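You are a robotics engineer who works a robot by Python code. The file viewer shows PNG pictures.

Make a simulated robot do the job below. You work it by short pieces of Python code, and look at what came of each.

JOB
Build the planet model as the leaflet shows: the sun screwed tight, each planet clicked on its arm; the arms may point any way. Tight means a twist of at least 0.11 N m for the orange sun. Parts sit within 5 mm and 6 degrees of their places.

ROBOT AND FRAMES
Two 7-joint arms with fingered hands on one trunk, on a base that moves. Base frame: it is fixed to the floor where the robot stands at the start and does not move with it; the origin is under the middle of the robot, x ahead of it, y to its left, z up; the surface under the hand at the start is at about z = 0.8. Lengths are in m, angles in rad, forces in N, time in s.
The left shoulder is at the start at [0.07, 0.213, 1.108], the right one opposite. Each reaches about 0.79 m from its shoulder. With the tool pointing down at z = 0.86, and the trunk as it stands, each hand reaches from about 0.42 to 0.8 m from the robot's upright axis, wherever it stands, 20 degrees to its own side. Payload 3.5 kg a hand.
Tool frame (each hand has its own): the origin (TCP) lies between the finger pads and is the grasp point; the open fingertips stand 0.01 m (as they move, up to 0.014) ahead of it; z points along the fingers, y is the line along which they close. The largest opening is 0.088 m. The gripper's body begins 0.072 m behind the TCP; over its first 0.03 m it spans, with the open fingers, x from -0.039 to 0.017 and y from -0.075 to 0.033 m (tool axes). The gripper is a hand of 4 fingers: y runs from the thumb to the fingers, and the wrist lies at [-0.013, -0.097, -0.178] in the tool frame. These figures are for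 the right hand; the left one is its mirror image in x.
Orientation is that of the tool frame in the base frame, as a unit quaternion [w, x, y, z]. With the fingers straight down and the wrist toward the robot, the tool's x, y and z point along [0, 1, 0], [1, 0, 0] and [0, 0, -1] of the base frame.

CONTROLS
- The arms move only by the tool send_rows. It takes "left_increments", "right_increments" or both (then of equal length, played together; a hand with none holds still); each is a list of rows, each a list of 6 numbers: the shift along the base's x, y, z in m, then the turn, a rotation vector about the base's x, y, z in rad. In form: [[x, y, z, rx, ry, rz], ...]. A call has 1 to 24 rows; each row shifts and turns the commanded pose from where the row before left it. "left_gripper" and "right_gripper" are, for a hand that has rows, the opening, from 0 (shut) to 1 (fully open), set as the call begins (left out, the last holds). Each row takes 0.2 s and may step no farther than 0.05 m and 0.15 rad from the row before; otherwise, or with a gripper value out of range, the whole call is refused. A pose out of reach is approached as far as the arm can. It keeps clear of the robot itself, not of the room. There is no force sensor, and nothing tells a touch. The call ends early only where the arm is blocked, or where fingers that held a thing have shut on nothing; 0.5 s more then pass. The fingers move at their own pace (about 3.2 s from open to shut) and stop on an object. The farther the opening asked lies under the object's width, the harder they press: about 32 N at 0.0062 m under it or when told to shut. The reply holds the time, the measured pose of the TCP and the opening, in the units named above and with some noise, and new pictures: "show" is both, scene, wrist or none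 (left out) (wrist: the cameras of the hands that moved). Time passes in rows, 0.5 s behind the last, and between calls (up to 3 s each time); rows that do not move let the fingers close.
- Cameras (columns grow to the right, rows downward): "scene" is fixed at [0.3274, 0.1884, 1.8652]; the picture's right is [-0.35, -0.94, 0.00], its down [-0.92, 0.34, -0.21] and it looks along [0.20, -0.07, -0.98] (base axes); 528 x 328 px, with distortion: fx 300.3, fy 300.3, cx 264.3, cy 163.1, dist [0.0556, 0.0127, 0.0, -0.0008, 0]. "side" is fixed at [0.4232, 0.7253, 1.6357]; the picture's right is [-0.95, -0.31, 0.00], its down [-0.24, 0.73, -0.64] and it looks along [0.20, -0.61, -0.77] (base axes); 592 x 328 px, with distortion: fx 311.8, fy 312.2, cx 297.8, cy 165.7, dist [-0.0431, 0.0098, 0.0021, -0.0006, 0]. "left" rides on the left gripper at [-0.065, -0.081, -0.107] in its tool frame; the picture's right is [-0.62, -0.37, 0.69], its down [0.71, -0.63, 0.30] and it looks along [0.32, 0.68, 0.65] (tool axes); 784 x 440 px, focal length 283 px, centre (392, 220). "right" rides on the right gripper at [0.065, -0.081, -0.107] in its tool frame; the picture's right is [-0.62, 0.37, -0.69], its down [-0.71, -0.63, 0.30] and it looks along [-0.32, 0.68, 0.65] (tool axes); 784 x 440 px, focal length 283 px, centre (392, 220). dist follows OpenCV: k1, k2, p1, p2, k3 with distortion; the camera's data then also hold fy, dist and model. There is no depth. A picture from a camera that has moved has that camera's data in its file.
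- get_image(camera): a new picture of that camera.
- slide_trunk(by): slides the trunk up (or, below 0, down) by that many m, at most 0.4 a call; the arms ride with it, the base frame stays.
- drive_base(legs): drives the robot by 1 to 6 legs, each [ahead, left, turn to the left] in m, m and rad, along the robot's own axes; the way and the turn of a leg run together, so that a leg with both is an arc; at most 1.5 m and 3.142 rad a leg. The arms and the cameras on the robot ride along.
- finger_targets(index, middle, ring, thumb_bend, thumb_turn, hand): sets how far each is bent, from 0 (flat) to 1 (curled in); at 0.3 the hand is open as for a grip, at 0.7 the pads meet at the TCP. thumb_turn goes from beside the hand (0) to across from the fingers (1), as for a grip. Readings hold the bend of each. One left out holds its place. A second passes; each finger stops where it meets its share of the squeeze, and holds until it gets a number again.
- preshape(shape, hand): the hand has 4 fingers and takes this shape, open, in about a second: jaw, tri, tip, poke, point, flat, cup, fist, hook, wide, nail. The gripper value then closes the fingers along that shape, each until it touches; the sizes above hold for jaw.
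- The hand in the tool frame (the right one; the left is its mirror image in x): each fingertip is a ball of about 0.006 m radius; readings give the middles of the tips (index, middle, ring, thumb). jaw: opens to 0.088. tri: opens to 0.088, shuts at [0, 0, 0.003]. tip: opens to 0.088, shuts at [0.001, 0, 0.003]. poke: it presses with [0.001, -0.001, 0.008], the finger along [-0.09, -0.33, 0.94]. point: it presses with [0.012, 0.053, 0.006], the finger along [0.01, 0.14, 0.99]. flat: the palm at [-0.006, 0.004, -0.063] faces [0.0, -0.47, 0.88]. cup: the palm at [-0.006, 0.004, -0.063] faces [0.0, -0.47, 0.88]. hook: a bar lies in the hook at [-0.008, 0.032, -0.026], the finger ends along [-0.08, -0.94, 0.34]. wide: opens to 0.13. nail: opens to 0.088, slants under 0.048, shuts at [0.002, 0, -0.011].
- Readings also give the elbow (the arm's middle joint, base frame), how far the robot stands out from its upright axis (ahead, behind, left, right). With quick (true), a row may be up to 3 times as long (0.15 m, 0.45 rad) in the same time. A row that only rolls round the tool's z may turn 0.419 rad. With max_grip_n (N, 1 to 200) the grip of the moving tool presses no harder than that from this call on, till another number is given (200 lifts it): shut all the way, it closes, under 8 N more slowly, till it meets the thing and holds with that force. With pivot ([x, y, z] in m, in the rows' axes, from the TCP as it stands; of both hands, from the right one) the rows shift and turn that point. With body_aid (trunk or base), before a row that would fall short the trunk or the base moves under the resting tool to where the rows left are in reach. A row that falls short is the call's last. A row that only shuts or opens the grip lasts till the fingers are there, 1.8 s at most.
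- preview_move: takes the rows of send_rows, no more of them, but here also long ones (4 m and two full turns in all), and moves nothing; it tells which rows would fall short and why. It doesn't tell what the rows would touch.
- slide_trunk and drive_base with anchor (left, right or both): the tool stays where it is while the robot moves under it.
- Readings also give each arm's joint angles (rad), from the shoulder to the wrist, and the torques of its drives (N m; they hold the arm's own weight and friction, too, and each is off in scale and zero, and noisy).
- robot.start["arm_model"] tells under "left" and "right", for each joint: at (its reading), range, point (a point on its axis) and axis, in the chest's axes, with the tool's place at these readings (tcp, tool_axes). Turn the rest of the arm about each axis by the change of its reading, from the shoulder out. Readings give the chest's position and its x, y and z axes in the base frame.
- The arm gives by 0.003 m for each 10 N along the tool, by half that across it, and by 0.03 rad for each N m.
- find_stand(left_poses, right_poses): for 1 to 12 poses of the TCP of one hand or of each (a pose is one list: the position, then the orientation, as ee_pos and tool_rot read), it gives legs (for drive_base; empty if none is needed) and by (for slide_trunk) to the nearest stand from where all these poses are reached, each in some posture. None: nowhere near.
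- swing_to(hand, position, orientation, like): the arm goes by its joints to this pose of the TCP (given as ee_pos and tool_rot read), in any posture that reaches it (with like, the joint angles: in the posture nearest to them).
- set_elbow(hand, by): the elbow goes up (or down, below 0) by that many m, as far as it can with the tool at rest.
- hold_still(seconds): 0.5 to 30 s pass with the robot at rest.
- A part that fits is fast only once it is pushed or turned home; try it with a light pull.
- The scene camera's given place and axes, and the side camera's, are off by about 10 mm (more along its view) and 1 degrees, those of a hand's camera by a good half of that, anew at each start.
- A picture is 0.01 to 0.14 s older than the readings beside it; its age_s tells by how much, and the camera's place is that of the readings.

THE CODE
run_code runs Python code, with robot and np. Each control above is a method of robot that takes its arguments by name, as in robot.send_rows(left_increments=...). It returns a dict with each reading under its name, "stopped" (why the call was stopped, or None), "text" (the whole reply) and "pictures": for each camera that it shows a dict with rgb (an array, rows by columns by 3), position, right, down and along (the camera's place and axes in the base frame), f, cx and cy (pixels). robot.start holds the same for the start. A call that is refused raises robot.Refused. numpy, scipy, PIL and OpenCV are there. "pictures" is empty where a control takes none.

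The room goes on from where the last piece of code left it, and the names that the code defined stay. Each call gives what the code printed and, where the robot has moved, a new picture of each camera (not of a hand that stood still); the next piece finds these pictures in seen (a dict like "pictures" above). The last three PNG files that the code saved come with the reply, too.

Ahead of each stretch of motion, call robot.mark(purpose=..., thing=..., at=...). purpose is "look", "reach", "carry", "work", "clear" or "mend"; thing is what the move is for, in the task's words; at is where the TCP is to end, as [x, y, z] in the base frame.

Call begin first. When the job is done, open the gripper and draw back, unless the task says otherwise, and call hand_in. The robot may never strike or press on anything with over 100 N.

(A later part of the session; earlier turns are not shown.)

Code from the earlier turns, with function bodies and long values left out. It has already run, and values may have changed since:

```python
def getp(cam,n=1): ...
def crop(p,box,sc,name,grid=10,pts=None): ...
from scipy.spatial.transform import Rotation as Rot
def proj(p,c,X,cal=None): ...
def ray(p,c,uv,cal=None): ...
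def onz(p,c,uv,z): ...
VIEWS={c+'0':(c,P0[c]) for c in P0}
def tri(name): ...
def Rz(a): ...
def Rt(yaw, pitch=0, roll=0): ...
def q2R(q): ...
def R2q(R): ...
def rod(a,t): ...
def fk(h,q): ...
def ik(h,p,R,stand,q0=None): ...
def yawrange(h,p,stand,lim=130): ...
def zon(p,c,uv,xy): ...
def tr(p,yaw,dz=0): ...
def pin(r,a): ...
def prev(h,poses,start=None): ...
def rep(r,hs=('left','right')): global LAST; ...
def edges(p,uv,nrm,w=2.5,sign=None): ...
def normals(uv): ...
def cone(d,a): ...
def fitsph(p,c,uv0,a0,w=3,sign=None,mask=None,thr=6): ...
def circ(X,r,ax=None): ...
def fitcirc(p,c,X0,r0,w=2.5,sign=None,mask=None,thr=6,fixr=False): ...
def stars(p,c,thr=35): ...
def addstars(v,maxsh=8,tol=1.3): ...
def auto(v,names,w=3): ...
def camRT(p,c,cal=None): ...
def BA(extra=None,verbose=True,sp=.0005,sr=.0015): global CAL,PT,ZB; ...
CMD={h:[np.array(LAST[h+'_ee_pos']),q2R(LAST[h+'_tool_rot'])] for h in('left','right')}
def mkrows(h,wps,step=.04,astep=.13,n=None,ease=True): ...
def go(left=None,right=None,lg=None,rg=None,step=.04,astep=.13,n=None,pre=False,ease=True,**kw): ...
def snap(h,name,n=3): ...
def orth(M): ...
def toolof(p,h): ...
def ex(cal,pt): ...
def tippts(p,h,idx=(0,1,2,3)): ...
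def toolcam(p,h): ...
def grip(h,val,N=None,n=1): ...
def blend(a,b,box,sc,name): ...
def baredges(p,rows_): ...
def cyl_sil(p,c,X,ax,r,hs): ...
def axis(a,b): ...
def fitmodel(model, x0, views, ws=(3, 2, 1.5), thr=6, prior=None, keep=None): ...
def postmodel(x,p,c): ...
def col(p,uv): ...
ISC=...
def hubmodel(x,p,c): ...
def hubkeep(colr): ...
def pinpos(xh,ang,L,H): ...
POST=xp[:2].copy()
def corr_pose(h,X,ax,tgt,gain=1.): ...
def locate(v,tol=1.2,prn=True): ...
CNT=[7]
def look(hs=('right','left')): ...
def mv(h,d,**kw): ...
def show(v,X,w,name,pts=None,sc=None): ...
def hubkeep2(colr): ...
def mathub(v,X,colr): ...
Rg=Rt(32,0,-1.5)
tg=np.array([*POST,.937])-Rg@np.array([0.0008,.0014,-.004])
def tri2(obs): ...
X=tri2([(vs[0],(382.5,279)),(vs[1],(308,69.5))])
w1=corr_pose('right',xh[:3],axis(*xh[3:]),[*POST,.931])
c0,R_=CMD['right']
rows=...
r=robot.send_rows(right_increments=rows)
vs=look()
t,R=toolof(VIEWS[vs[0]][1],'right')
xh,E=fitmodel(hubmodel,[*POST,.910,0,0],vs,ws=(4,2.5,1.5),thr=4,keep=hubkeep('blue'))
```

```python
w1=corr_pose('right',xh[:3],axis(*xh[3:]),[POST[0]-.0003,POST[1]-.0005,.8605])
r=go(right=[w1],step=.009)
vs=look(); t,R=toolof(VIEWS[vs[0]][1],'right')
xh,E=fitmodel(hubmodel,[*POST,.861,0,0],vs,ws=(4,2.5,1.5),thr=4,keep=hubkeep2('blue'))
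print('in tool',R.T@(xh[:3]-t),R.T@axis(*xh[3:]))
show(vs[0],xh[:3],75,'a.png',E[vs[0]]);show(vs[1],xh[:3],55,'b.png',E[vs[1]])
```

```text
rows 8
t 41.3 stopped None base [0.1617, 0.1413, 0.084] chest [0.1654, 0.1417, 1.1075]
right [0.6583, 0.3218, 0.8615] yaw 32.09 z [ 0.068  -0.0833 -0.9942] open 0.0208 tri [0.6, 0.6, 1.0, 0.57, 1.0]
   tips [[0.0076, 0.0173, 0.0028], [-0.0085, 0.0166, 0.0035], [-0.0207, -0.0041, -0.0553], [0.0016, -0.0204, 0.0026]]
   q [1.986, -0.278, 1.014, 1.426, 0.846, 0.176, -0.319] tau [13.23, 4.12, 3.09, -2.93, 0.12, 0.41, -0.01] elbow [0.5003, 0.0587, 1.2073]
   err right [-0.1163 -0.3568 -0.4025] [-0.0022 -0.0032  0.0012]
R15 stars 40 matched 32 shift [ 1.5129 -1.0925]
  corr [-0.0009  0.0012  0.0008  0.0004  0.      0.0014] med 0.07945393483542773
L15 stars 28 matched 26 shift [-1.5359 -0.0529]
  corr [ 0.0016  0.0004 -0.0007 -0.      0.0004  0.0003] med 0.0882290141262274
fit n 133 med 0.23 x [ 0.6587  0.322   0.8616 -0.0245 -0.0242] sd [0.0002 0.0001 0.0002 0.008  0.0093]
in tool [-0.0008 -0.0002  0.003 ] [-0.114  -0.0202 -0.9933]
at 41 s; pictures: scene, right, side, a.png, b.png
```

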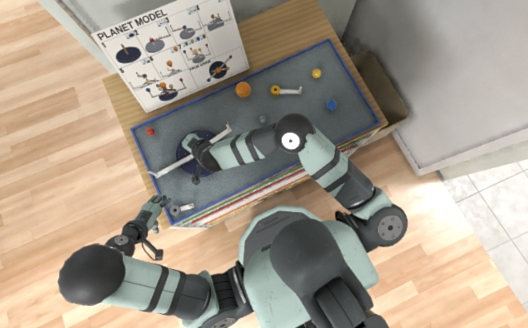

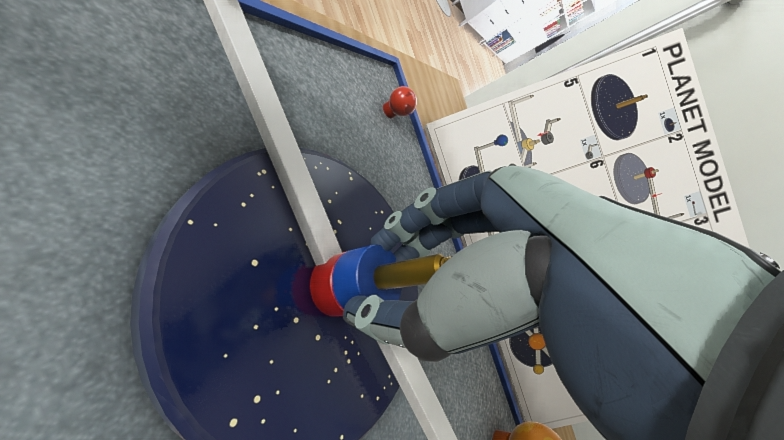

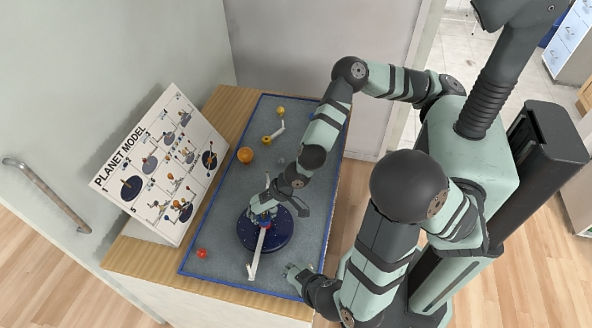

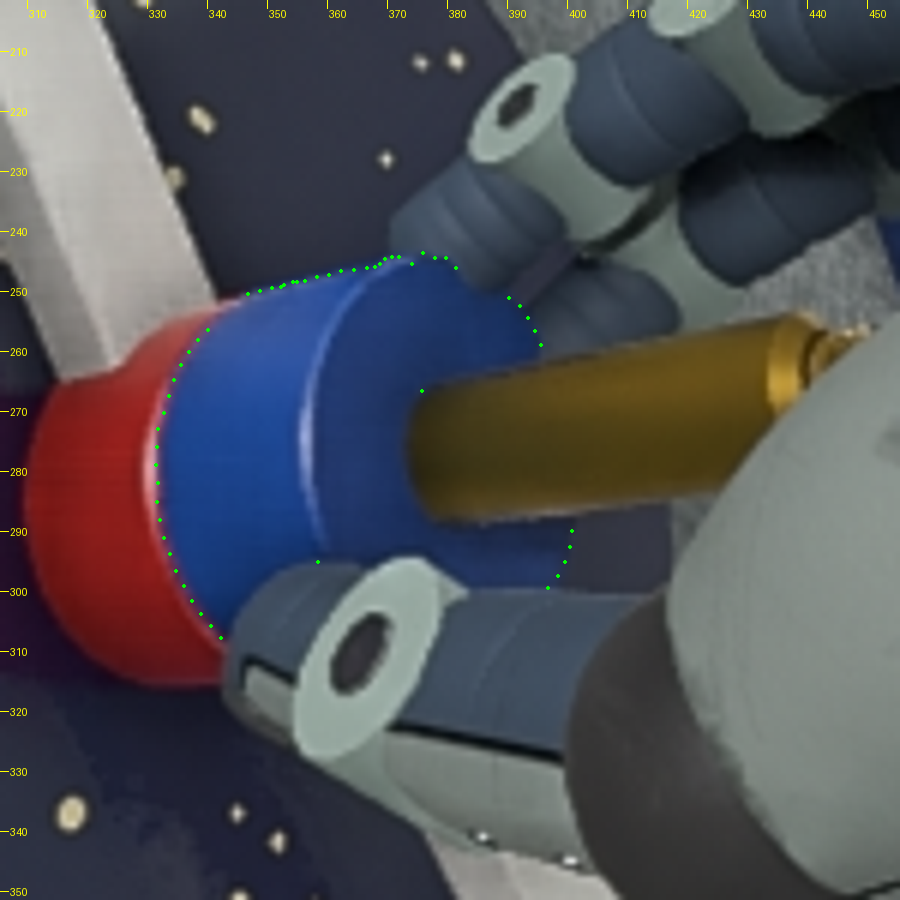

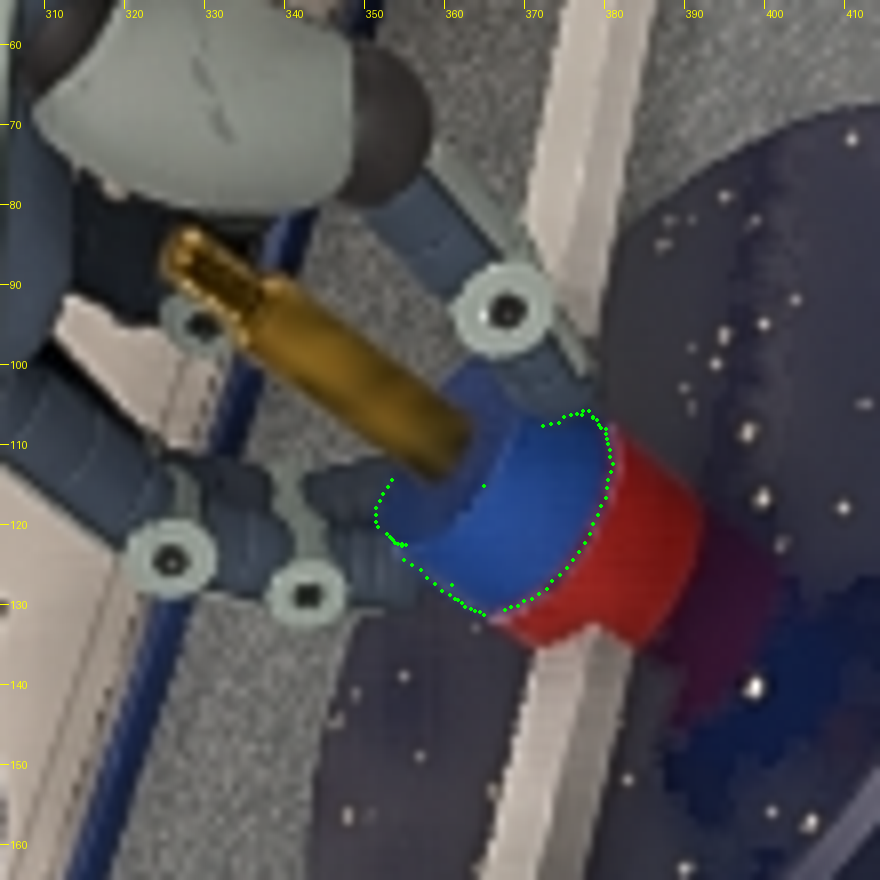

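```python
robot.mark(purpose='clear',thing='blue arm',at=[0.658,0.322,0.945])
r=grip('right',.052/.088)
r=mv('right',[0,0,.08],step=.04)
Y=PT['yhub']
robot.mark(purpose='reach',thing='yellow arm',at=[float(v) for v in Y-[0,0,.005]])
r=go(right=[([.68,.27,.96],Rt(24)),([.76,.05,.945],Rt(-22)),([Y[0],Y[1],.86],Rt(-30))],step=.045)
p=snap('right','R16'); CNT[0]=16
d=mathub('R16',Y,'yellow')
vs=look(['left'])
xr,E=fitmodel(hubmodel,[*POST,.861,0,0],vs,keep=hubkeep2('blue'),prior=lambda x:(x[:2]-POST)/.0005)
```

```text
t 42.9 stopped None base [0.1617, 0.1412, 0.084] chest [0.1655, 0.1413, 1.1075]
right [0.6584, 0.3212, 0.863] yaw 32.09 z [ 0.068  -0.0833 -0.9942] open 0.0509 tri [0.46, 0.46, 0.95, 0.48, 0.99]
   tips [[0.0073, 0.0321, 0.0031], [-0.0066, 0.0324, 0.0031], [-0.0215, -0.0061, -0.0473], [0.0004, -0.033, 0.0021]]
   q [1.983, -0.281, 1.014, 1.422, 0.846, 0.176, -0.318] tau [13.49, 3.18, 3.77, -3.3, -0.18, 0.43, 0.05] elbow [0.4977, 0.0581, 1.2061]
rows 2
t 43.8 stopped None base [0.1617, 0.1412, 0.084] chest [0.1651, 0.1412, 1.1074]
right [0.658, 0.3195, 0.9425] yaw 32.09 z [ 0.068  -0.0833 -0.9942] open 0.051 tri [0.46, 0.46, 0.95, 0.48, 0.99]
   tips [[0.0073, 0.0321, 0.0031], [-0.0066, 0.0324, 0.0031], [-0.0215, -0.0061, -0.0473], [0.0004, -0.033, 0.0021]]
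   q [2.155, -0.234, 1.112, 1.44, 0.916, 0.021, -0.326] tau [12.35, 4.0, 3.46, -4.13, -0.17, 0.35, 0.01] elbow [0.483, 0.0471, 1.2544]
   err right [-0.4163 -2.6568  0.5975] [-0.0022 -0.0032  0.0012]
rows 12
t 46.6 stopped None base [0.1617, 0.1412, 0.084] chest [0.1653, 0.1404, 1.1078]
right [0.7888, -0.0154, 0.8609] yaw -29.90 z [-0.0045 -0.0003 -1.    ] open 0.051 tri [0.46, 0.46, 0.95, 0.48, 0.99]
   tips [[0.0073, 0.0321, 0.0031], [-0.0066, 0.0324, 0.0031], [-0.0215, -0.0061, -0.0473], [0.0004, -0.033, 0.0021]]
   q [1.97, 0.288, 0.817, 1.433, 1.093, 0.176, 0.157] tau [16.25, 0.13, 3.68, -2.8, 0.11, 0.53, 0.06] elbow [0.5296, -0.1061, 1.2008]
   err right [ 0.6531 -1.625   0.9   ] [-0.0003  0.0045  0.0018]
fit n 177 med 0.12 x [ 0.7887 -0.0127  0.8265  0.0001 -0.0001] sd [0.0001 0.0001 0.0002 0.0008 0.0008]
hub [ 0.7887 -0.0127  0.8265] tool [ 0.789  -0.0131  0.8617] read [ 0.7888 -0.0154  0.8609] cmd [ 0.7881 -0.0138  0.86  ] in tool [ 0.0003 -0.0003  0.0352]
L17 stars 29 matched 27 shift [-0.0663  0.5169]
  corr [-0.0003  0.0004 -0.0016  0.0002  0.0001  0.0004] med 0.08451793258004159
fit n 98 med 0.18 x [ 0.6591  0.3223  0.8612  0.0044 -0.0237] sd [0.0002 0.0002 0.0002 0.0124 0.0105]
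at 47 s; pictures: scene, right, side, a.png
```

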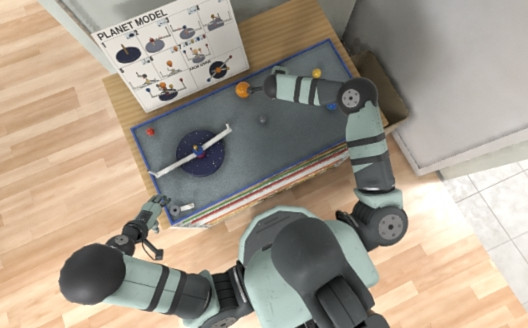

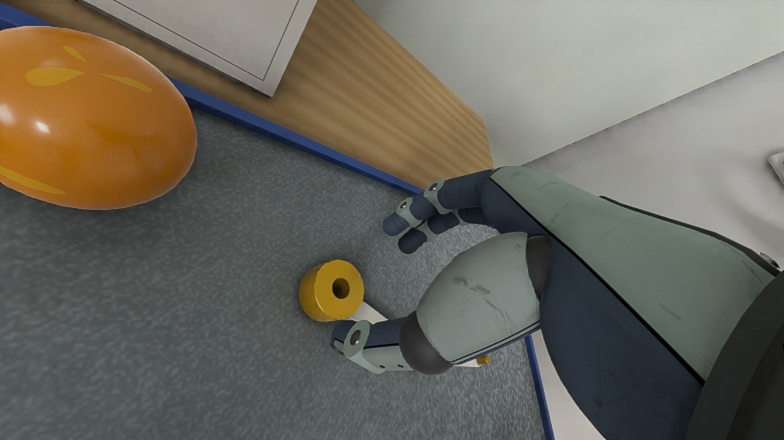

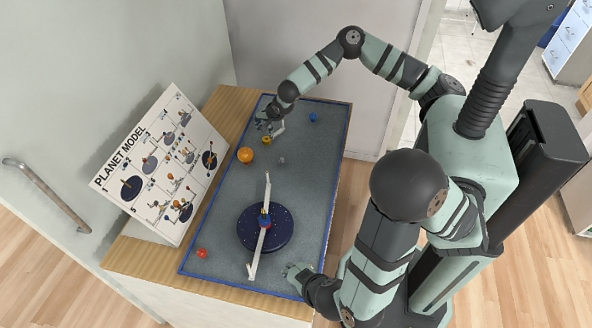

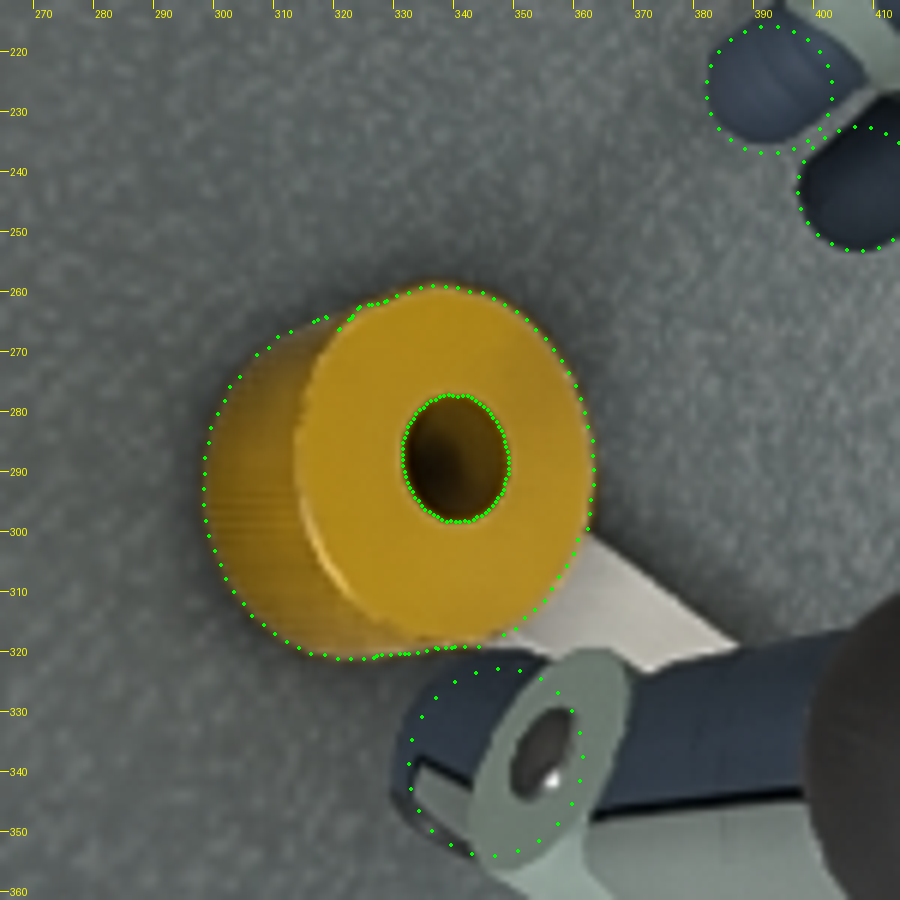

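```python
R_=CMD['right'][1]
r=mv('right',d-R_@np.array([0,.001,-.0035]),step=.014)
r=grip('right',0,13)
def inhand(h,colr,x0=None,name='a.png'):
    p=snap(h,'tmp'); q=toolcam(p,h); F=np.diag([1,-1,-1.])
    for k in('position','right','down','along'): q[k]=F@q[k]
    VIEWS['tq']=(h,q)
    x,E=fitmodel(hubmodel,[0,-.001,.003,0,0] if x0 is None else x0,['tq'],ws=(6,4,2.5,1.5),thr=4,keep=hubkeep(colr))
    print('in tool',F@x[:3],F@axis(*x[3:])); show('tq',x[:3],75,name,E['tq']); return x
x1=inhand('right','yellow')
if abs(x1[2]-.0035)<.002 and abs(x1[0])<.003:
    robot.mark(purpose='carry',thing='yellow arm',at=[0.659,0.322,0.876])
    r=mv('right',[0,0,.05],step=.02,ease=False)
    x2=inhand('right','yellow',x1,'b.png')
```

```text
rows 5
t 48.1 stopped None base [0.1617, 0.1412, 0.084] chest [0.1653, 0.1405, 1.1077]
right [0.7862, -0.0137, 0.8216] yaw -29.90 z [-0.0035 -0.002  -1.    ] open 0.051 tri [0.46, 0.46, 0.95, 0.48, 0.99]
   tips [[0.0073, 0.0321, 0.0031], [-0.0066, 0.0324, 0.0031], [-0.0215, -0.0061, -0.0473], [0.0004, -0.033, 0.0021]]
   q [1.876, 0.278, 0.812, 1.401, 1.056, 0.241, 0.164] tau [16.93, 0.45, 3.16, -2.91, 0.07, 0.35, 0.03] elbow [0.5346, -0.1029, 1.1772]
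   err right [-0.7816 -0.8334  0.2964] [-0.002   0.0035  0.0018]
t 50.7 stopped None base [0.1617, 0.1412, 0.084] chest [0.165, 0.1403, 1.1077]
right [0.7856, -0.0145, 0.8215] yaw -29.90 z [-0.0035 -0.002  -1.    ] open 0.027 tri [0.59, 0.59, 1.0, 0.56, 1.0]
   tips [[0.0066, 0.0182, 0.0024], [-0.0077, 0.0192, 0.0032], [-0.0216, -0.0035, -0.0536], [0.0005, -0.0211, 0.0023]]
   q [1.878, 0.276, 0.812, 1.4, 1.056, 0.241, 0.166] tau [15.08, -0.95, 3.59, -2.73, -0.03, 0.26, 0.06] elbow [0.5346, -0.1029, 1.1772]
fit n 137 med 0.11 x [-0.001  -0.0006  0.0029 -0.0076  0.0002] sd [0.0001 0.0002 0.0002 0.0048 0.0057]
in tool [-0.001   0.0006 -0.0029] [-0.0076 -0.0002 -1.    ]
rows 3
t 51.8 stopped None base [0.1617, 0.1412, 0.084] chest [0.1651, 0.1404, 1.1077]
right [0.7854, -0.013, 0.8701] yaw -29.90 z [-0.0017 -0.001  -1.    ] open 0.0254 tri [0.59, 0.58, 1.0, 0.57, 1.0]
   tips [[0.0083, 0.017, 0.0028], [-0.0092, 0.0187, 0.0039], [-0.0204, -0.0028, -0.0549], [0.0005, -0.0211, 0.0023]]
   q [1.988, 0.293, 0.838, 1.445, 1.119, 0.171, 0.157] tau [15.51, -0.57, 3.66, -3.39, 0.13, 0.4, 0.02] elbow [0.5295, -0.109, 1.2059]
   err right [-1.5816 -0.1334 -1.2036] [-0.001   0.0017  0.0018]
fit n 148 med 0.12 x [-0.0015 -0.0009  0.0024 -0.056  -0.0142] sd [0.0001 0.0001 0.0002 0.0045 0.005 ]
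in tool [-0.0015  0.0009 -0.0024] [-0.0559  0.0141 -0.9983]
at 52 s; pictures: scene, right, side, a.png, b.png
```

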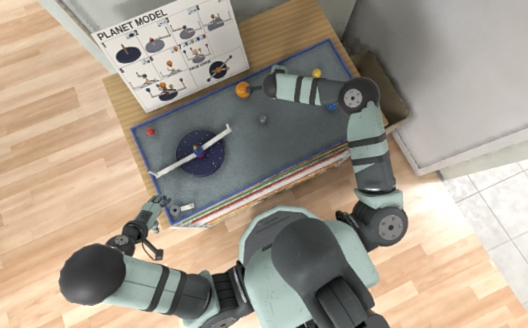

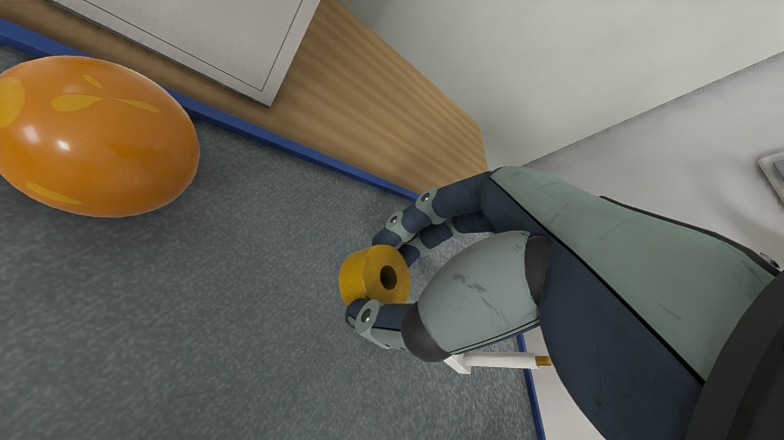

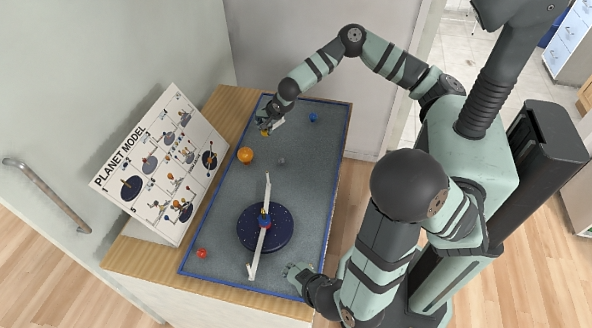

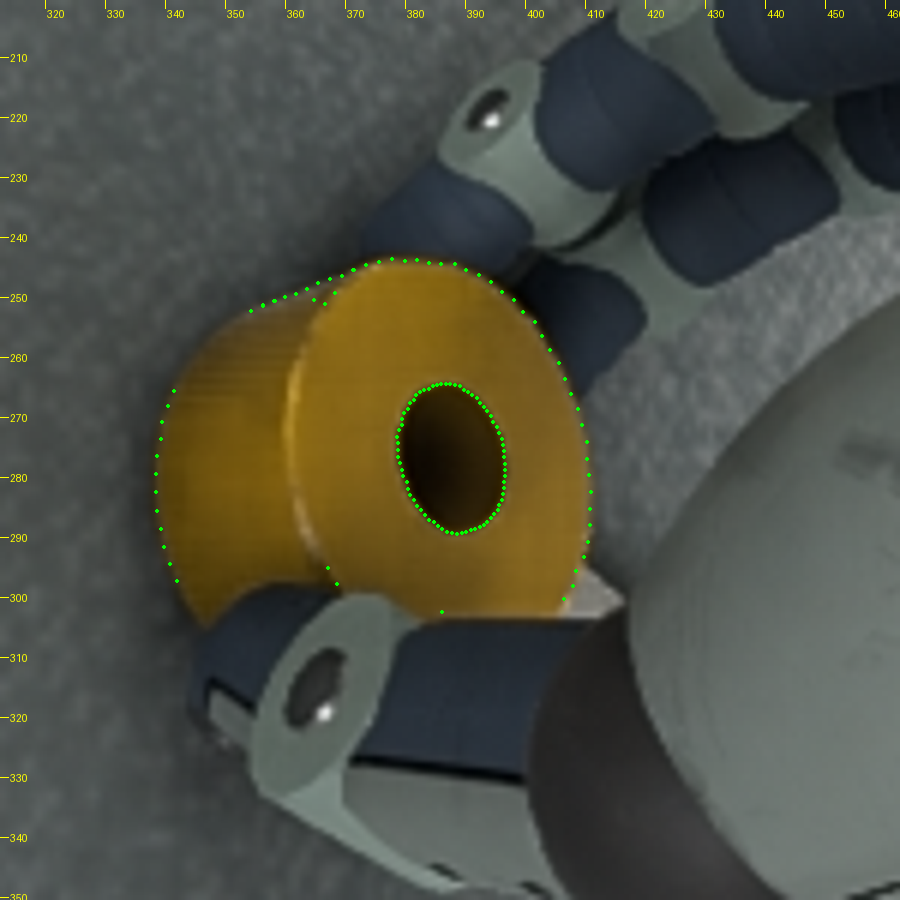

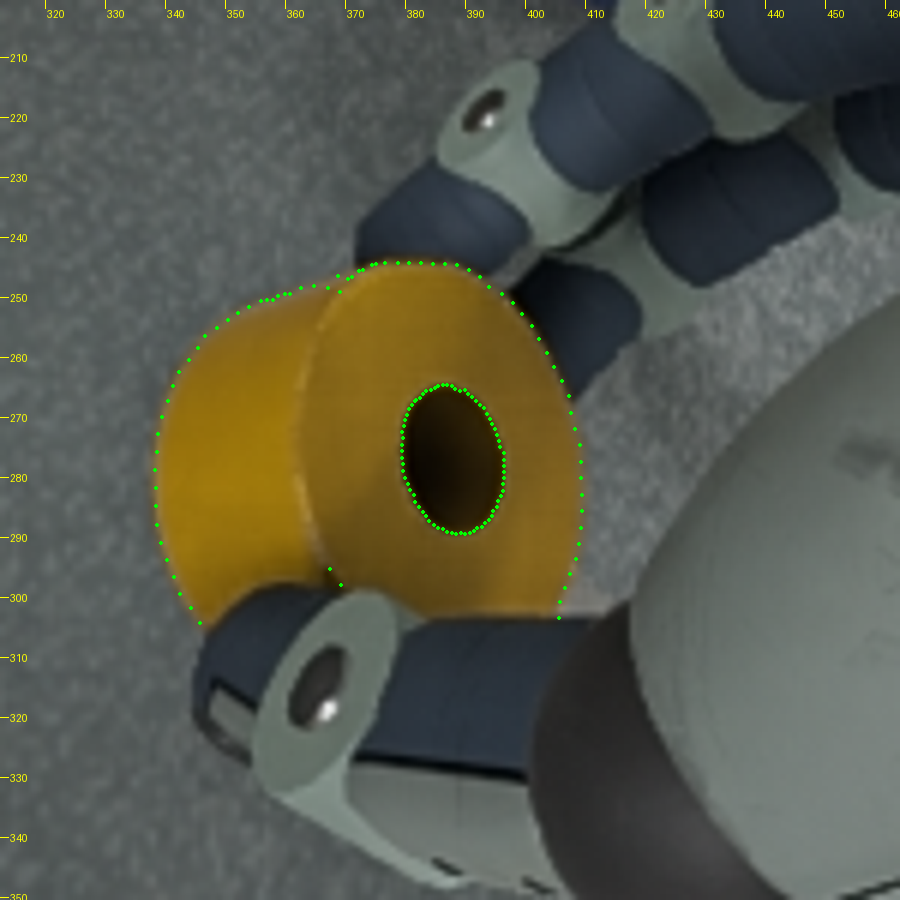

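```python
Rg=Rt(54,0,-3.8); tg=np.array([*POST,.937])-Rg@np.array([-.0016,.0009,-.0022])
r=go(right=[([.775,.04,.945],Rt(-18,0,-1)),([.735,.15,.975],Rt(10,0,-3)),([.675,.29,.97],Rt(48,0,-3.8)),(tg+[0,0,.010],Rg),(tg,Rg)],step=.04)
vs=look(); t,R=toolof(VIEWS[vs[0]][1],'right')
xh,E=fitmodel(hubmodel,[*(t+R@[-.0016,.0009,-.0022]),0,0],vs,ws=(4,2.5,1.5),keep=hubkeep('yellow'))
print('in tool',R.T@(xh[:3]-t),R.T@axis(*xh[3:]))
show(vs[0],xh[:3],75,'a.png',E[vs[0]]);show(vs[1],xh[:3],55,'b.png',E[vs[1]])
```

```text
rows 15
t 55.4 stopped None base [0.1617, 0.1412, 0.084] chest [0.1654, 0.1416, 1.1074]
right [0.6567, 0.3216, 0.9337] yaw 53.86 z [ 0.0527 -0.0382 -0.9979] open 0.0254 tri [0.59, 0.58, 1.0, 0.59, 1.0]
   tips [[0.0083, 0.017, 0.0028], [-0.0092, 0.0187, 0.0039], [-0.0204, -0.0028, -0.0549], [-0.001, -0.0204, 0.0023]]
   q [2.101, -0.086, 1.079, 1.487, 0.646, -0.058, -0.723] tau [13.96, 3.68, 4.65, -3.48, -0.52, 0.35, 0.03] elbow [0.5041, 0.0059, 1.2449]
   err right [-0.6064 -0.6906 -0.9988] [ 0.0009  0.0008 -0.0025]
R18 stars 47 matched 38 shift [ 1.1017 -0.0759]
  corr [-0.0012  0.0008  0.0013  0.0002  0.0003  0.0008] med 0.06970381020778403
L18 stars 31 matched 29 shift [-0.0036  0.5411]
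  corr [-0.0004  0.0003 -0.0015  0.0002  0.      0.0003] med 0.08640776826073449
fit n 304 med 0.29 x [ 0.6597  0.3224  0.9368 -0.0007  0.015 ] sd [0.0001 0.     0.0001 0.0041 0.0044]
in tool [-0.0023  0.0011 -0.0002] [-0.0548  0.0092 -0.9985]
at 55 s; pictures: scene, right, side, a.png, b.png
```

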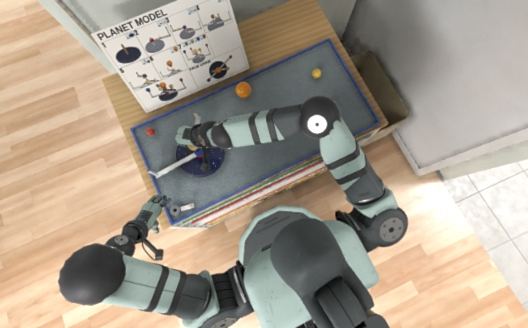

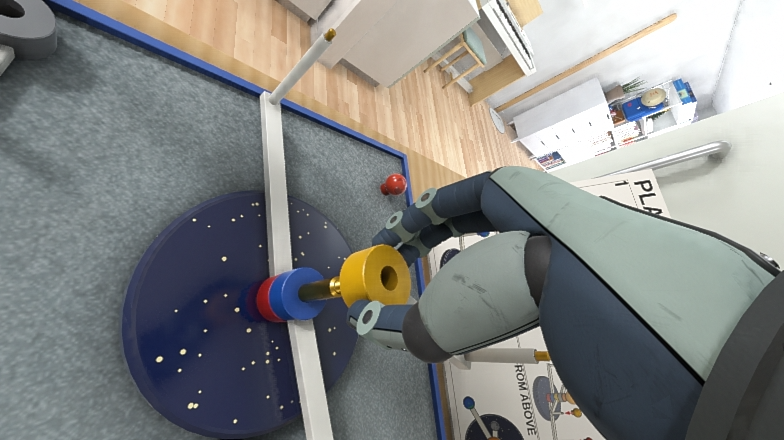

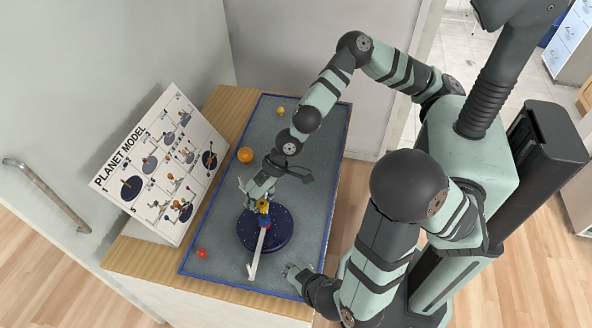

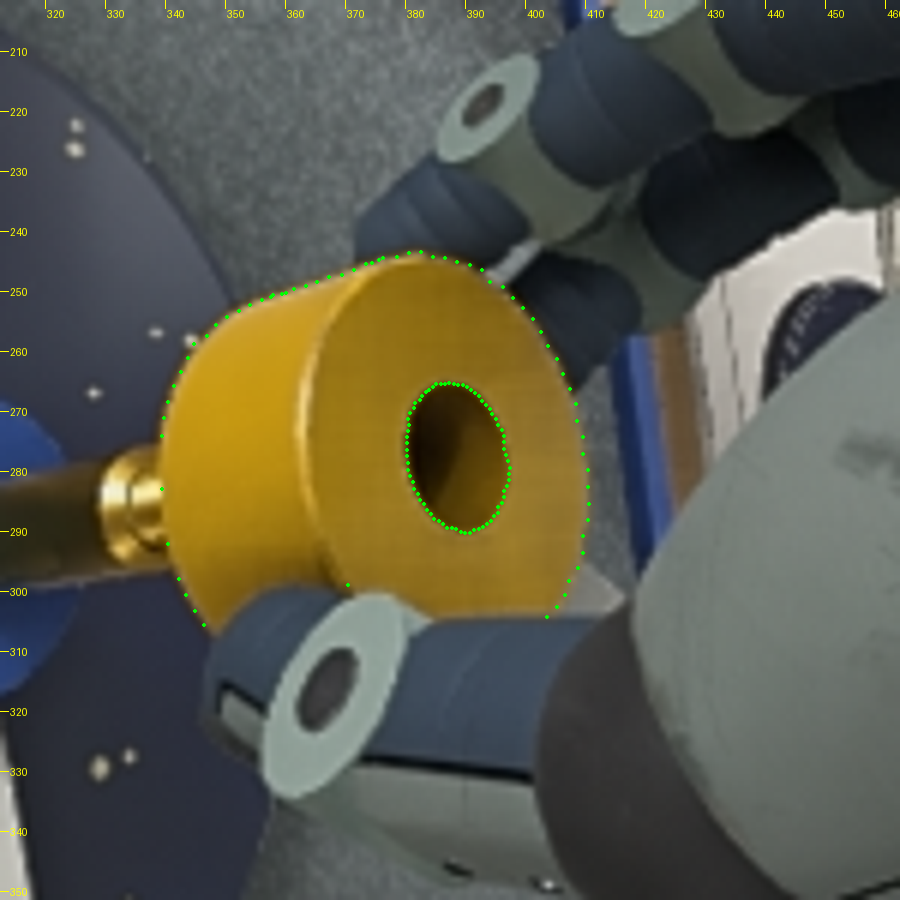

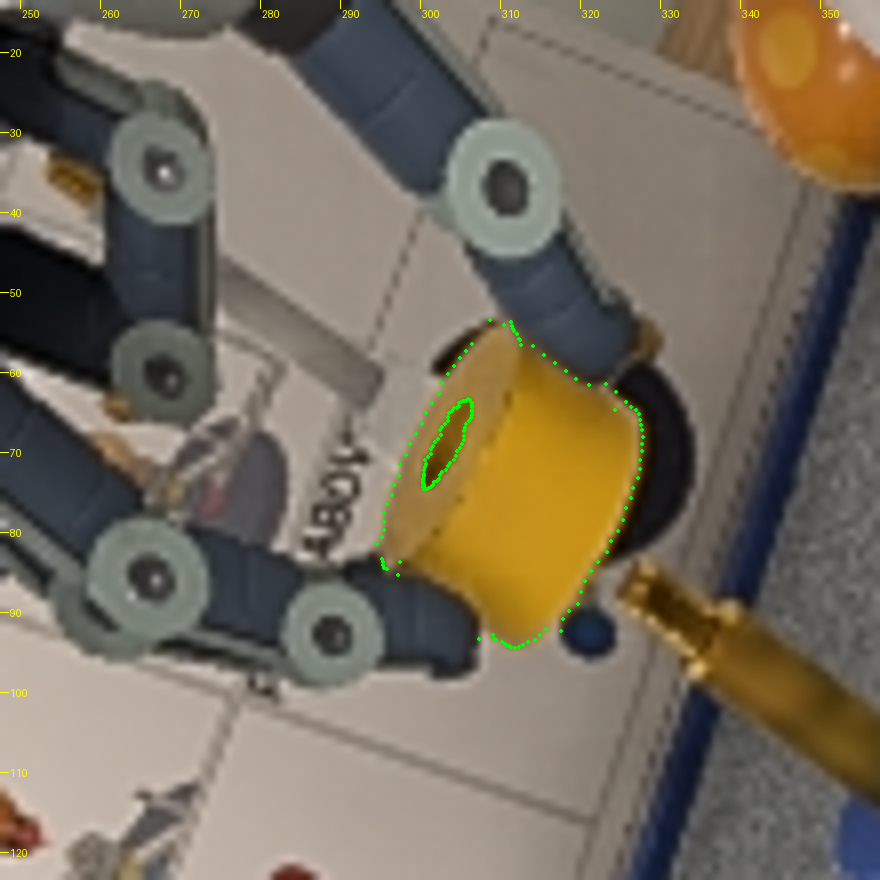

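```python
w1=corr_pose('right',xh[:3],axis(*xh[3:]),[*POST,.931],gain=.6)
r=go(right=[w1,(w1[0]-[0,0,.021],w1[1])],step=.0055,ease=False)
vs=look()
xh,E=fitmodel(hubmodel,[*POST,.910,0,0],vs,ws=(4,2.5,1.5),keep=hubkeep('yellow'))
if xh[2]<.912 and np.linalg.norm(xh[:2]-POST)<.001:
    r=mv('right',[*(POST-xh[:2]),.8785-xh[2]],step=.009)
    vs=look(); xh,E=fitmodel(hubmodel,[*POST,.879,0,0],vs,ws=(4,2.5,1.5),keep=hubkeep2('yellow'))
show(vs[0],xh[:3],75,'a.png',E[vs[0]]);show(vs[1],xh[:3],55,'b.png',E[vs[1]])
```

```text
rows 5
t 56.9 stopped None base [0.1617, 0.1413, 0.084] chest [0.1655, 0.142, 1.1074]
right [0.6564, 0.3206, 0.908] yaw 53.87 z [ 0.0514 -0.0294 -0.9982] open 0.0255 tri [0.59, 0.58, 1.0, 0.59, 1.0]
   tips [[0.0083, 0.017, 0.0028], [-0.0092, 0.0187, 0.0039], [-0.0204, -0.0028, -0.0549], [-0.001, -0.0204, 0.0023]]
   q [2.035, -0.082, 1.07, 1.499, 0.63, 0.014, -0.745] tau [13.81, 3.49, 4.01, -2.84, -0.23, 0.11, 0.01] elbow [0.5121, 0.0067, 1.2285]
   err right [-0.2365 -1.5061  0.1296] [ 0.0007  0.0017 -0.0023]
R19 stars 42 matched 36 shift [ 0.2147 -0.2435]
  corr [-0.0001  0.0004  0.0001  0.0003  0.0005  0.0014] med 0.09200461970426943
L19 stars 25 matched 24 shift [0.3032 0.3178]
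  corr [-0.0004  0.0001 -0.0006  0.0001 -0.0002  0.0003] med 0.09301602370632395
fit n 315 med 0.27 x [ 0.659   0.3225  0.9108 -0.0114 -0.001 ] sd [0.0001 0.     0.0001 0.0041 0.0041]
rows 6
t 58.4 stopped None base [0.1617, 0.1412, 0.084] chest [0.1652, 0.1417, 1.1074]
right [0.6573, 0.3221, 0.8773] yaw 53.97 z [ 0.0527 -0.0319 -0.9981] open 0.026 tri [0.59, 0.58, 1.0, 0.58, 1.0]
   tips [[0.0083, 0.017, 0.0028], [-0.0083, 0.0192, 0.0042], [-0.0204, -0.0028, -0.0549], [-0.001, -0.0204, 0.0023]]
   q [1.972, -0.101, 1.025, 1.485, 0.588, 0.065, -0.759] tau [14.21, 2.67, 4.23, -2.79, -0.44, 0.14, -0.02] elbow [0.5191, 0.0095, 1.2096]
   err right [0.6383 0.2935 1.7502] [-0.0019  0.0005 -0.0004]
R20 stars 35 matched 28 shift [-0.2222  1.5955]
  corr [ 0.0002 -0.0006  0.0003  0.0004  0.0002  0.0009] med 0.08695000966949351
L20 stars 23 matched 23 shift [ 0.589  -0.0421]
  corr [-0.0007  0.0006 -0.0007  0.0001 -0.0004  0.0004] med 0.11617607901622762
fit n 158 med 0.15 x [ 0.6588  0.3227  0.8788 -0.02    0.0003] sd [0.0001 0.0001 0.0001 0.0065 0.0057]
at 58 s; pictures: scene, right, side, a.png, b.png
```

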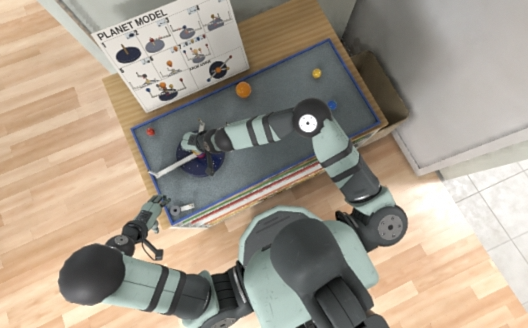

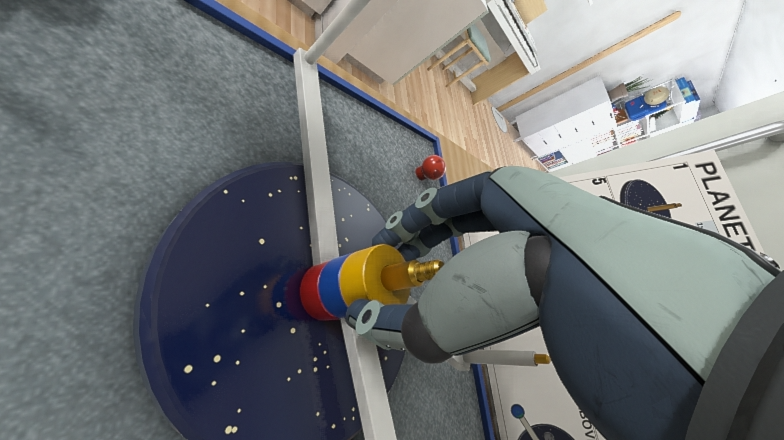

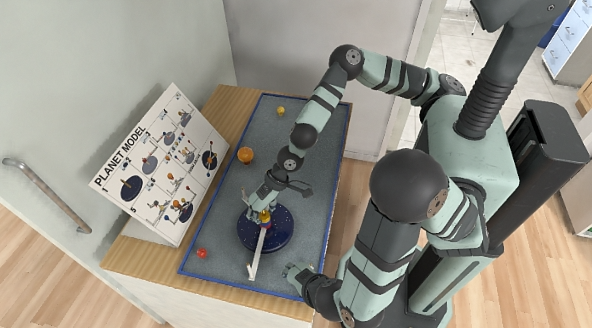

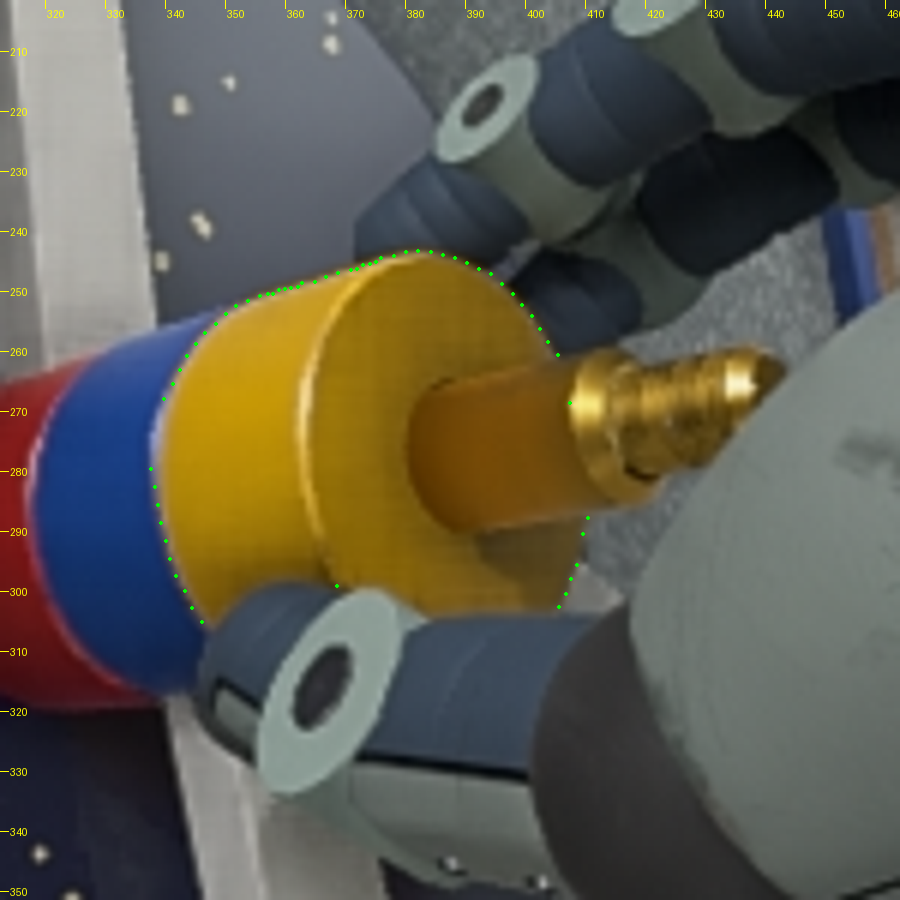

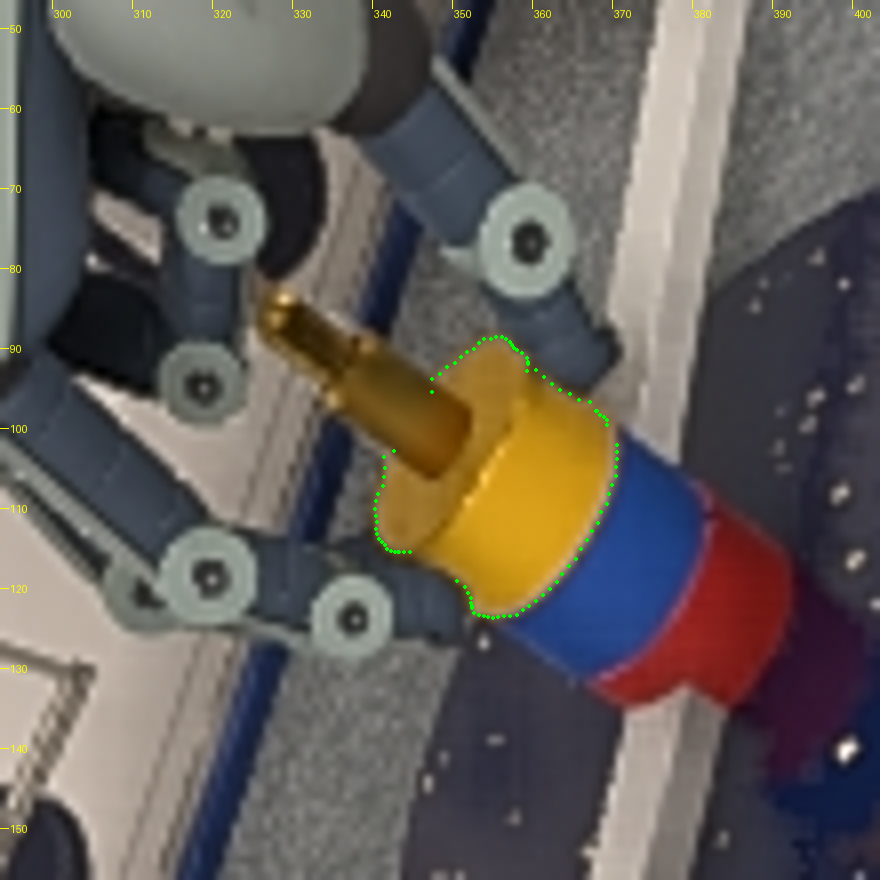

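```python
robot.mark(purpose='clear',thing='yellow arm',at=[0.555,0.09,0.92])
r=grip('right',.050/.088)
c0,R_=CMD['right']
r=go(right=[(c0+[0,0,.06],R_),(c0+[-.03,-.03,.08],Rt(54)),([.555,.09,.92],Rt(54))],step=.035)
robot.mark(purpose='reach',thing='grey arm',at=[float(v) for v in PT['ghub']-[0,0,.0035]])
r=robot.preshape(shape='tri',hand='left'); rep(r,['left'])
vs=look()
ISC['grey']=lambda C:np.ones(len(C),bool)
def greykeep(v,k,p,e,n):
    if k==0: return np.ones(len(e),bool)
    f=lambda C:(C[:,0]+C[:,2]-2*C[:,1])/C.sum(1)
    return (f(col(p,e-2.5*n))>f(col(p,e+2.5*n))+.012)
_hk=hubkeep
def hubkeep(c): return greykeep if c=='grey' else _hk(c)
d=mathub(vs[1],PT['ghub'],'grey')
```

```text
t 59.9 stopped None base [0.1617, 0.1412, 0.084] chest [0.1654, 0.1417, 1.1074]
right [0.6559, 0.3213, 0.8747] yaw 53.97 z [ 0.0527 -0.0319 -0.9981] open 0.0496 tri [0.47, 0.47, 0.96, 0.48, 1.0]
   tips [[0.008, 0.0306, 0.0041], [-0.0088, 0.0311, 0.0034], [-0.0213, -0.0063, -0.0474], [0.0008, -0.0321, 0.0021]]
   q [1.972, -0.101, 1.025, 1.489, 0.588, 0.068, -0.757] tau [14.57, 2.43, 4.68, -3.55, -0.52, 0.32, 0.02] elbow [0.5191, 0.0095, 1.2096]
rows 12
t 62.7 stopped None base [0.1617, 0.1412, 0.084] chest [0.1649, 0.1391, 1.1083]
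right [0.5544, 0.089, 0.921] yaw 54.25 z [ 0.0044  0.0007 -1.    ] open 0.0496 tri [0.47, 0.47, 0.95, 0.48, 1.0]
   tips [[0.008, 0.0306, 0.0041], [-0.0088, 0.0311, 0.0034], [-0.021, -0.0055, -0.0469], [0.0008, -0.0321, 0.0021]]
   q [2.274, 0.764, 0.942, 2.412, 0.641, 0.176, -0.871] tau [10.02, -2.53, 4.43, -2.27, -0.62, 0.15, 0.1] elbow [0.4512, -0.2417, 1.2421]
   err right [-0.6 -1.   1. ] [ 0.0007 -0.0044  0.0044]
t 63.6 stopped None base [0.1617, 0.1412, 0.084] chest [0.165, 0.1393, 1.1083]
left [0.4841, 0.4832, 0.9013] yaw -35.23 z [ 0.  0. -1.] open 0.0864 tri [0.31, 0.3, 0.93, 0.3, 0.97]
   tips [[-0.0074, 0.0486, 0.0016], [0.0081, 0.0501, 0.0036], [0.0224, -0.006, -0.0421], [0.0, -0.0499, 0.0008]]
   q [2.62, 0.283, -0.862, 2.358, -0.883, -0.15, -1.395] tau [7.23, -4.29, -1.02, -2.39, -0.71, 0.07, -0.07] elbow [0.3617, 0.4778, 1.3433]
R21 stars 20 matched 16 shift [ 0.0171 -0.1623]
  corr [-0.0001 -0.0001  0.      0.      0.0001  0.0003] med 0.09498813395184413
L21 stars 28 matched 25 shift [0.5574 0.0131]
  corr [-0.0008  0.0009 -0.0014  0.0001 -0.0003  0.0004] med 0.09834406248964456
fit n 157 med 0.12 x [ 0.4975  0.4627  0.8254  0.0001 -0.    ] sd [0.0002 0.0001 0.0004 0.0008 0.0008]
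hub [0.4975 0.4627 0.8254] tool [0.4852 0.4834 0.8996] read [0.4841 0.4832 0.9013] cmd [0.485 0.485 0.9  ] in tool [-0.0099  0.0221  0.0741]
at 64 s; pictures: scene, right, side, a.png
```

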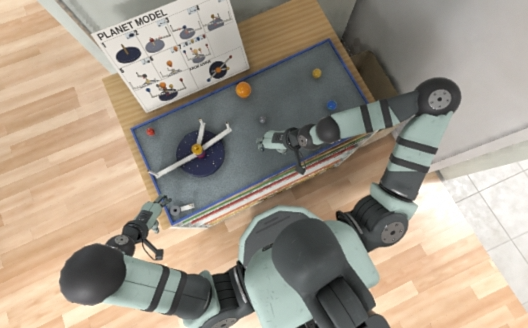

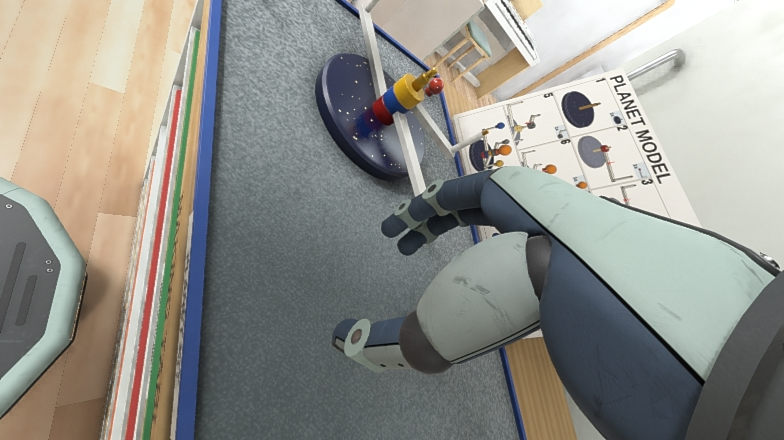

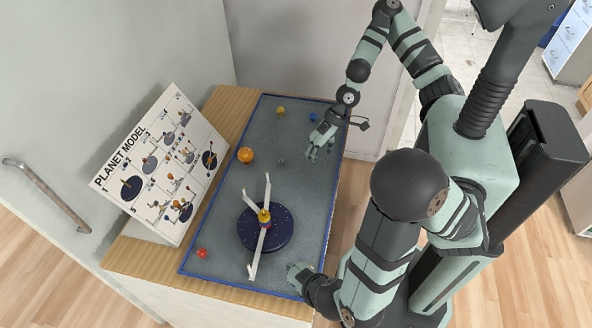

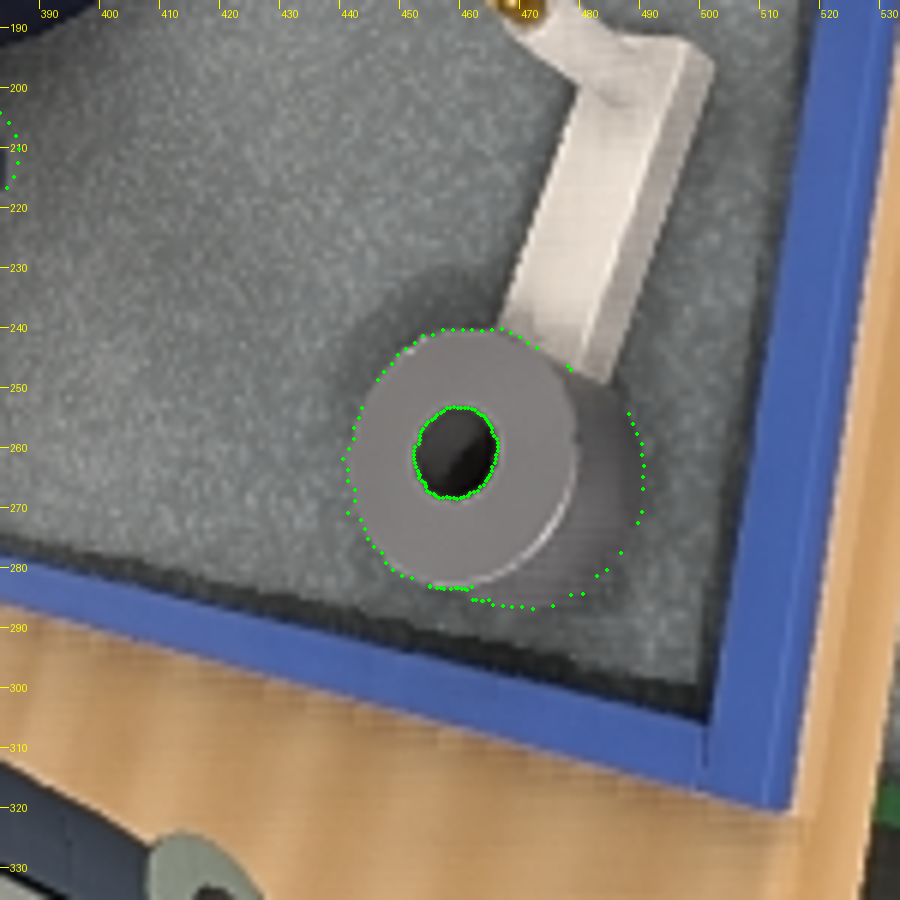

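```python
Rg=Rt(-32); tg=CMD['left'][0]+d-Rg@np.array([0,.001,-.0035])
r=go(left=[(tg+[0,0,.028],Rg)],lg=.052/.088,step=.012)
p=snap('left','L22'); CNT[0]=22; d=mathub('L22',PT['ghub'],'grey')
r=mv('left',d-Rg@np.array([0,.001,-.0035]),step=.01,ease=False)
x1=inhand('left','grey',name='b.png')
```

```text
rows 7
t 65.5 stopped None base [0.1617, 0.1412, 0.084] chest [0.1652, 0.1394, 1.1083]
left [0.4959, 0.4619, 0.8499] yaw -32.26 z [-0.0008 -0.0027 -1.    ] open 0.0514 tri [0.46, 0.47, 0.95, 0.47, 1.0]
   tips [[-0.0069, 0.0321, 0.0024], [0.0069, 0.0315, 0.0033], [0.0209, -0.0056, -0.0464], [0.0009, -0.0322, 0.003]]
   q [2.447, 0.349, -0.709, 2.358, -0.859, 0.073, -1.401] tau [7.69, -3.55, -0.66, -1.77, -0.68, 0.12, -0.04] elbow [0.3935, 0.493, 1.3022]
   err left [-0.5754 -2.8763 -0.4396] [-0.0027  0.0008 -0.0045]
fit n 146 med 0.13 x [ 0.4982  0.4614  0.8238  0.0001 -0.    ] sd [0.0003 0.0001 0.0003 0.0008 0.0008]
hub [0.4982 0.4614 0.8238] tool [0.4964 0.4629 0.8493] read [0.4959 0.4619 0.8499] cmd [0.4965 0.4648 0.8503] in tool [-0.0002  0.0023  0.0255]
rows 3
t 66.5 stopped None base [0.1617, 0.1412, 0.084] chest [0.1643, 0.1388, 1.1075]
left [0.4968, 0.4616, 0.8249] yaw -32.36 z [ 0.  0. -1.] open 0.0514 tri [0.46, 0.47, 0.95, 0.47, 1.0]
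   tips [[-0.0069, 0.0321, 0.0024], [0.0069, 0.0315, 0.0033], [0.0209, -0.0056, -0.0464], [0.0009, -0.0332, 0.002]]
   q [2.347, 0.4, -0.649, 2.32, -0.855, 0.138, -1.431] tau [6.4, -3.47, -0.91, -1.08, 0.12, 0.04, -0.05] elbow [0.4056, 0.5062, 1.2774]
   err left [-0.6372 -2.1719  3.517 ] [ 0.      0.     -0.0063]
fit n 136 med 0.14 x [ 0.0002 -0.0006  0.0009 -0.0039 -0.0147] sd [0.0002 0.0002 0.0002 0.0062 0.0064]
in tool [ 0.0002  0.0006 -0.0009] [-0.0039  0.0147 -0.9999]
at 66 s; pictures: scene, left, side, a.png, b.png
```

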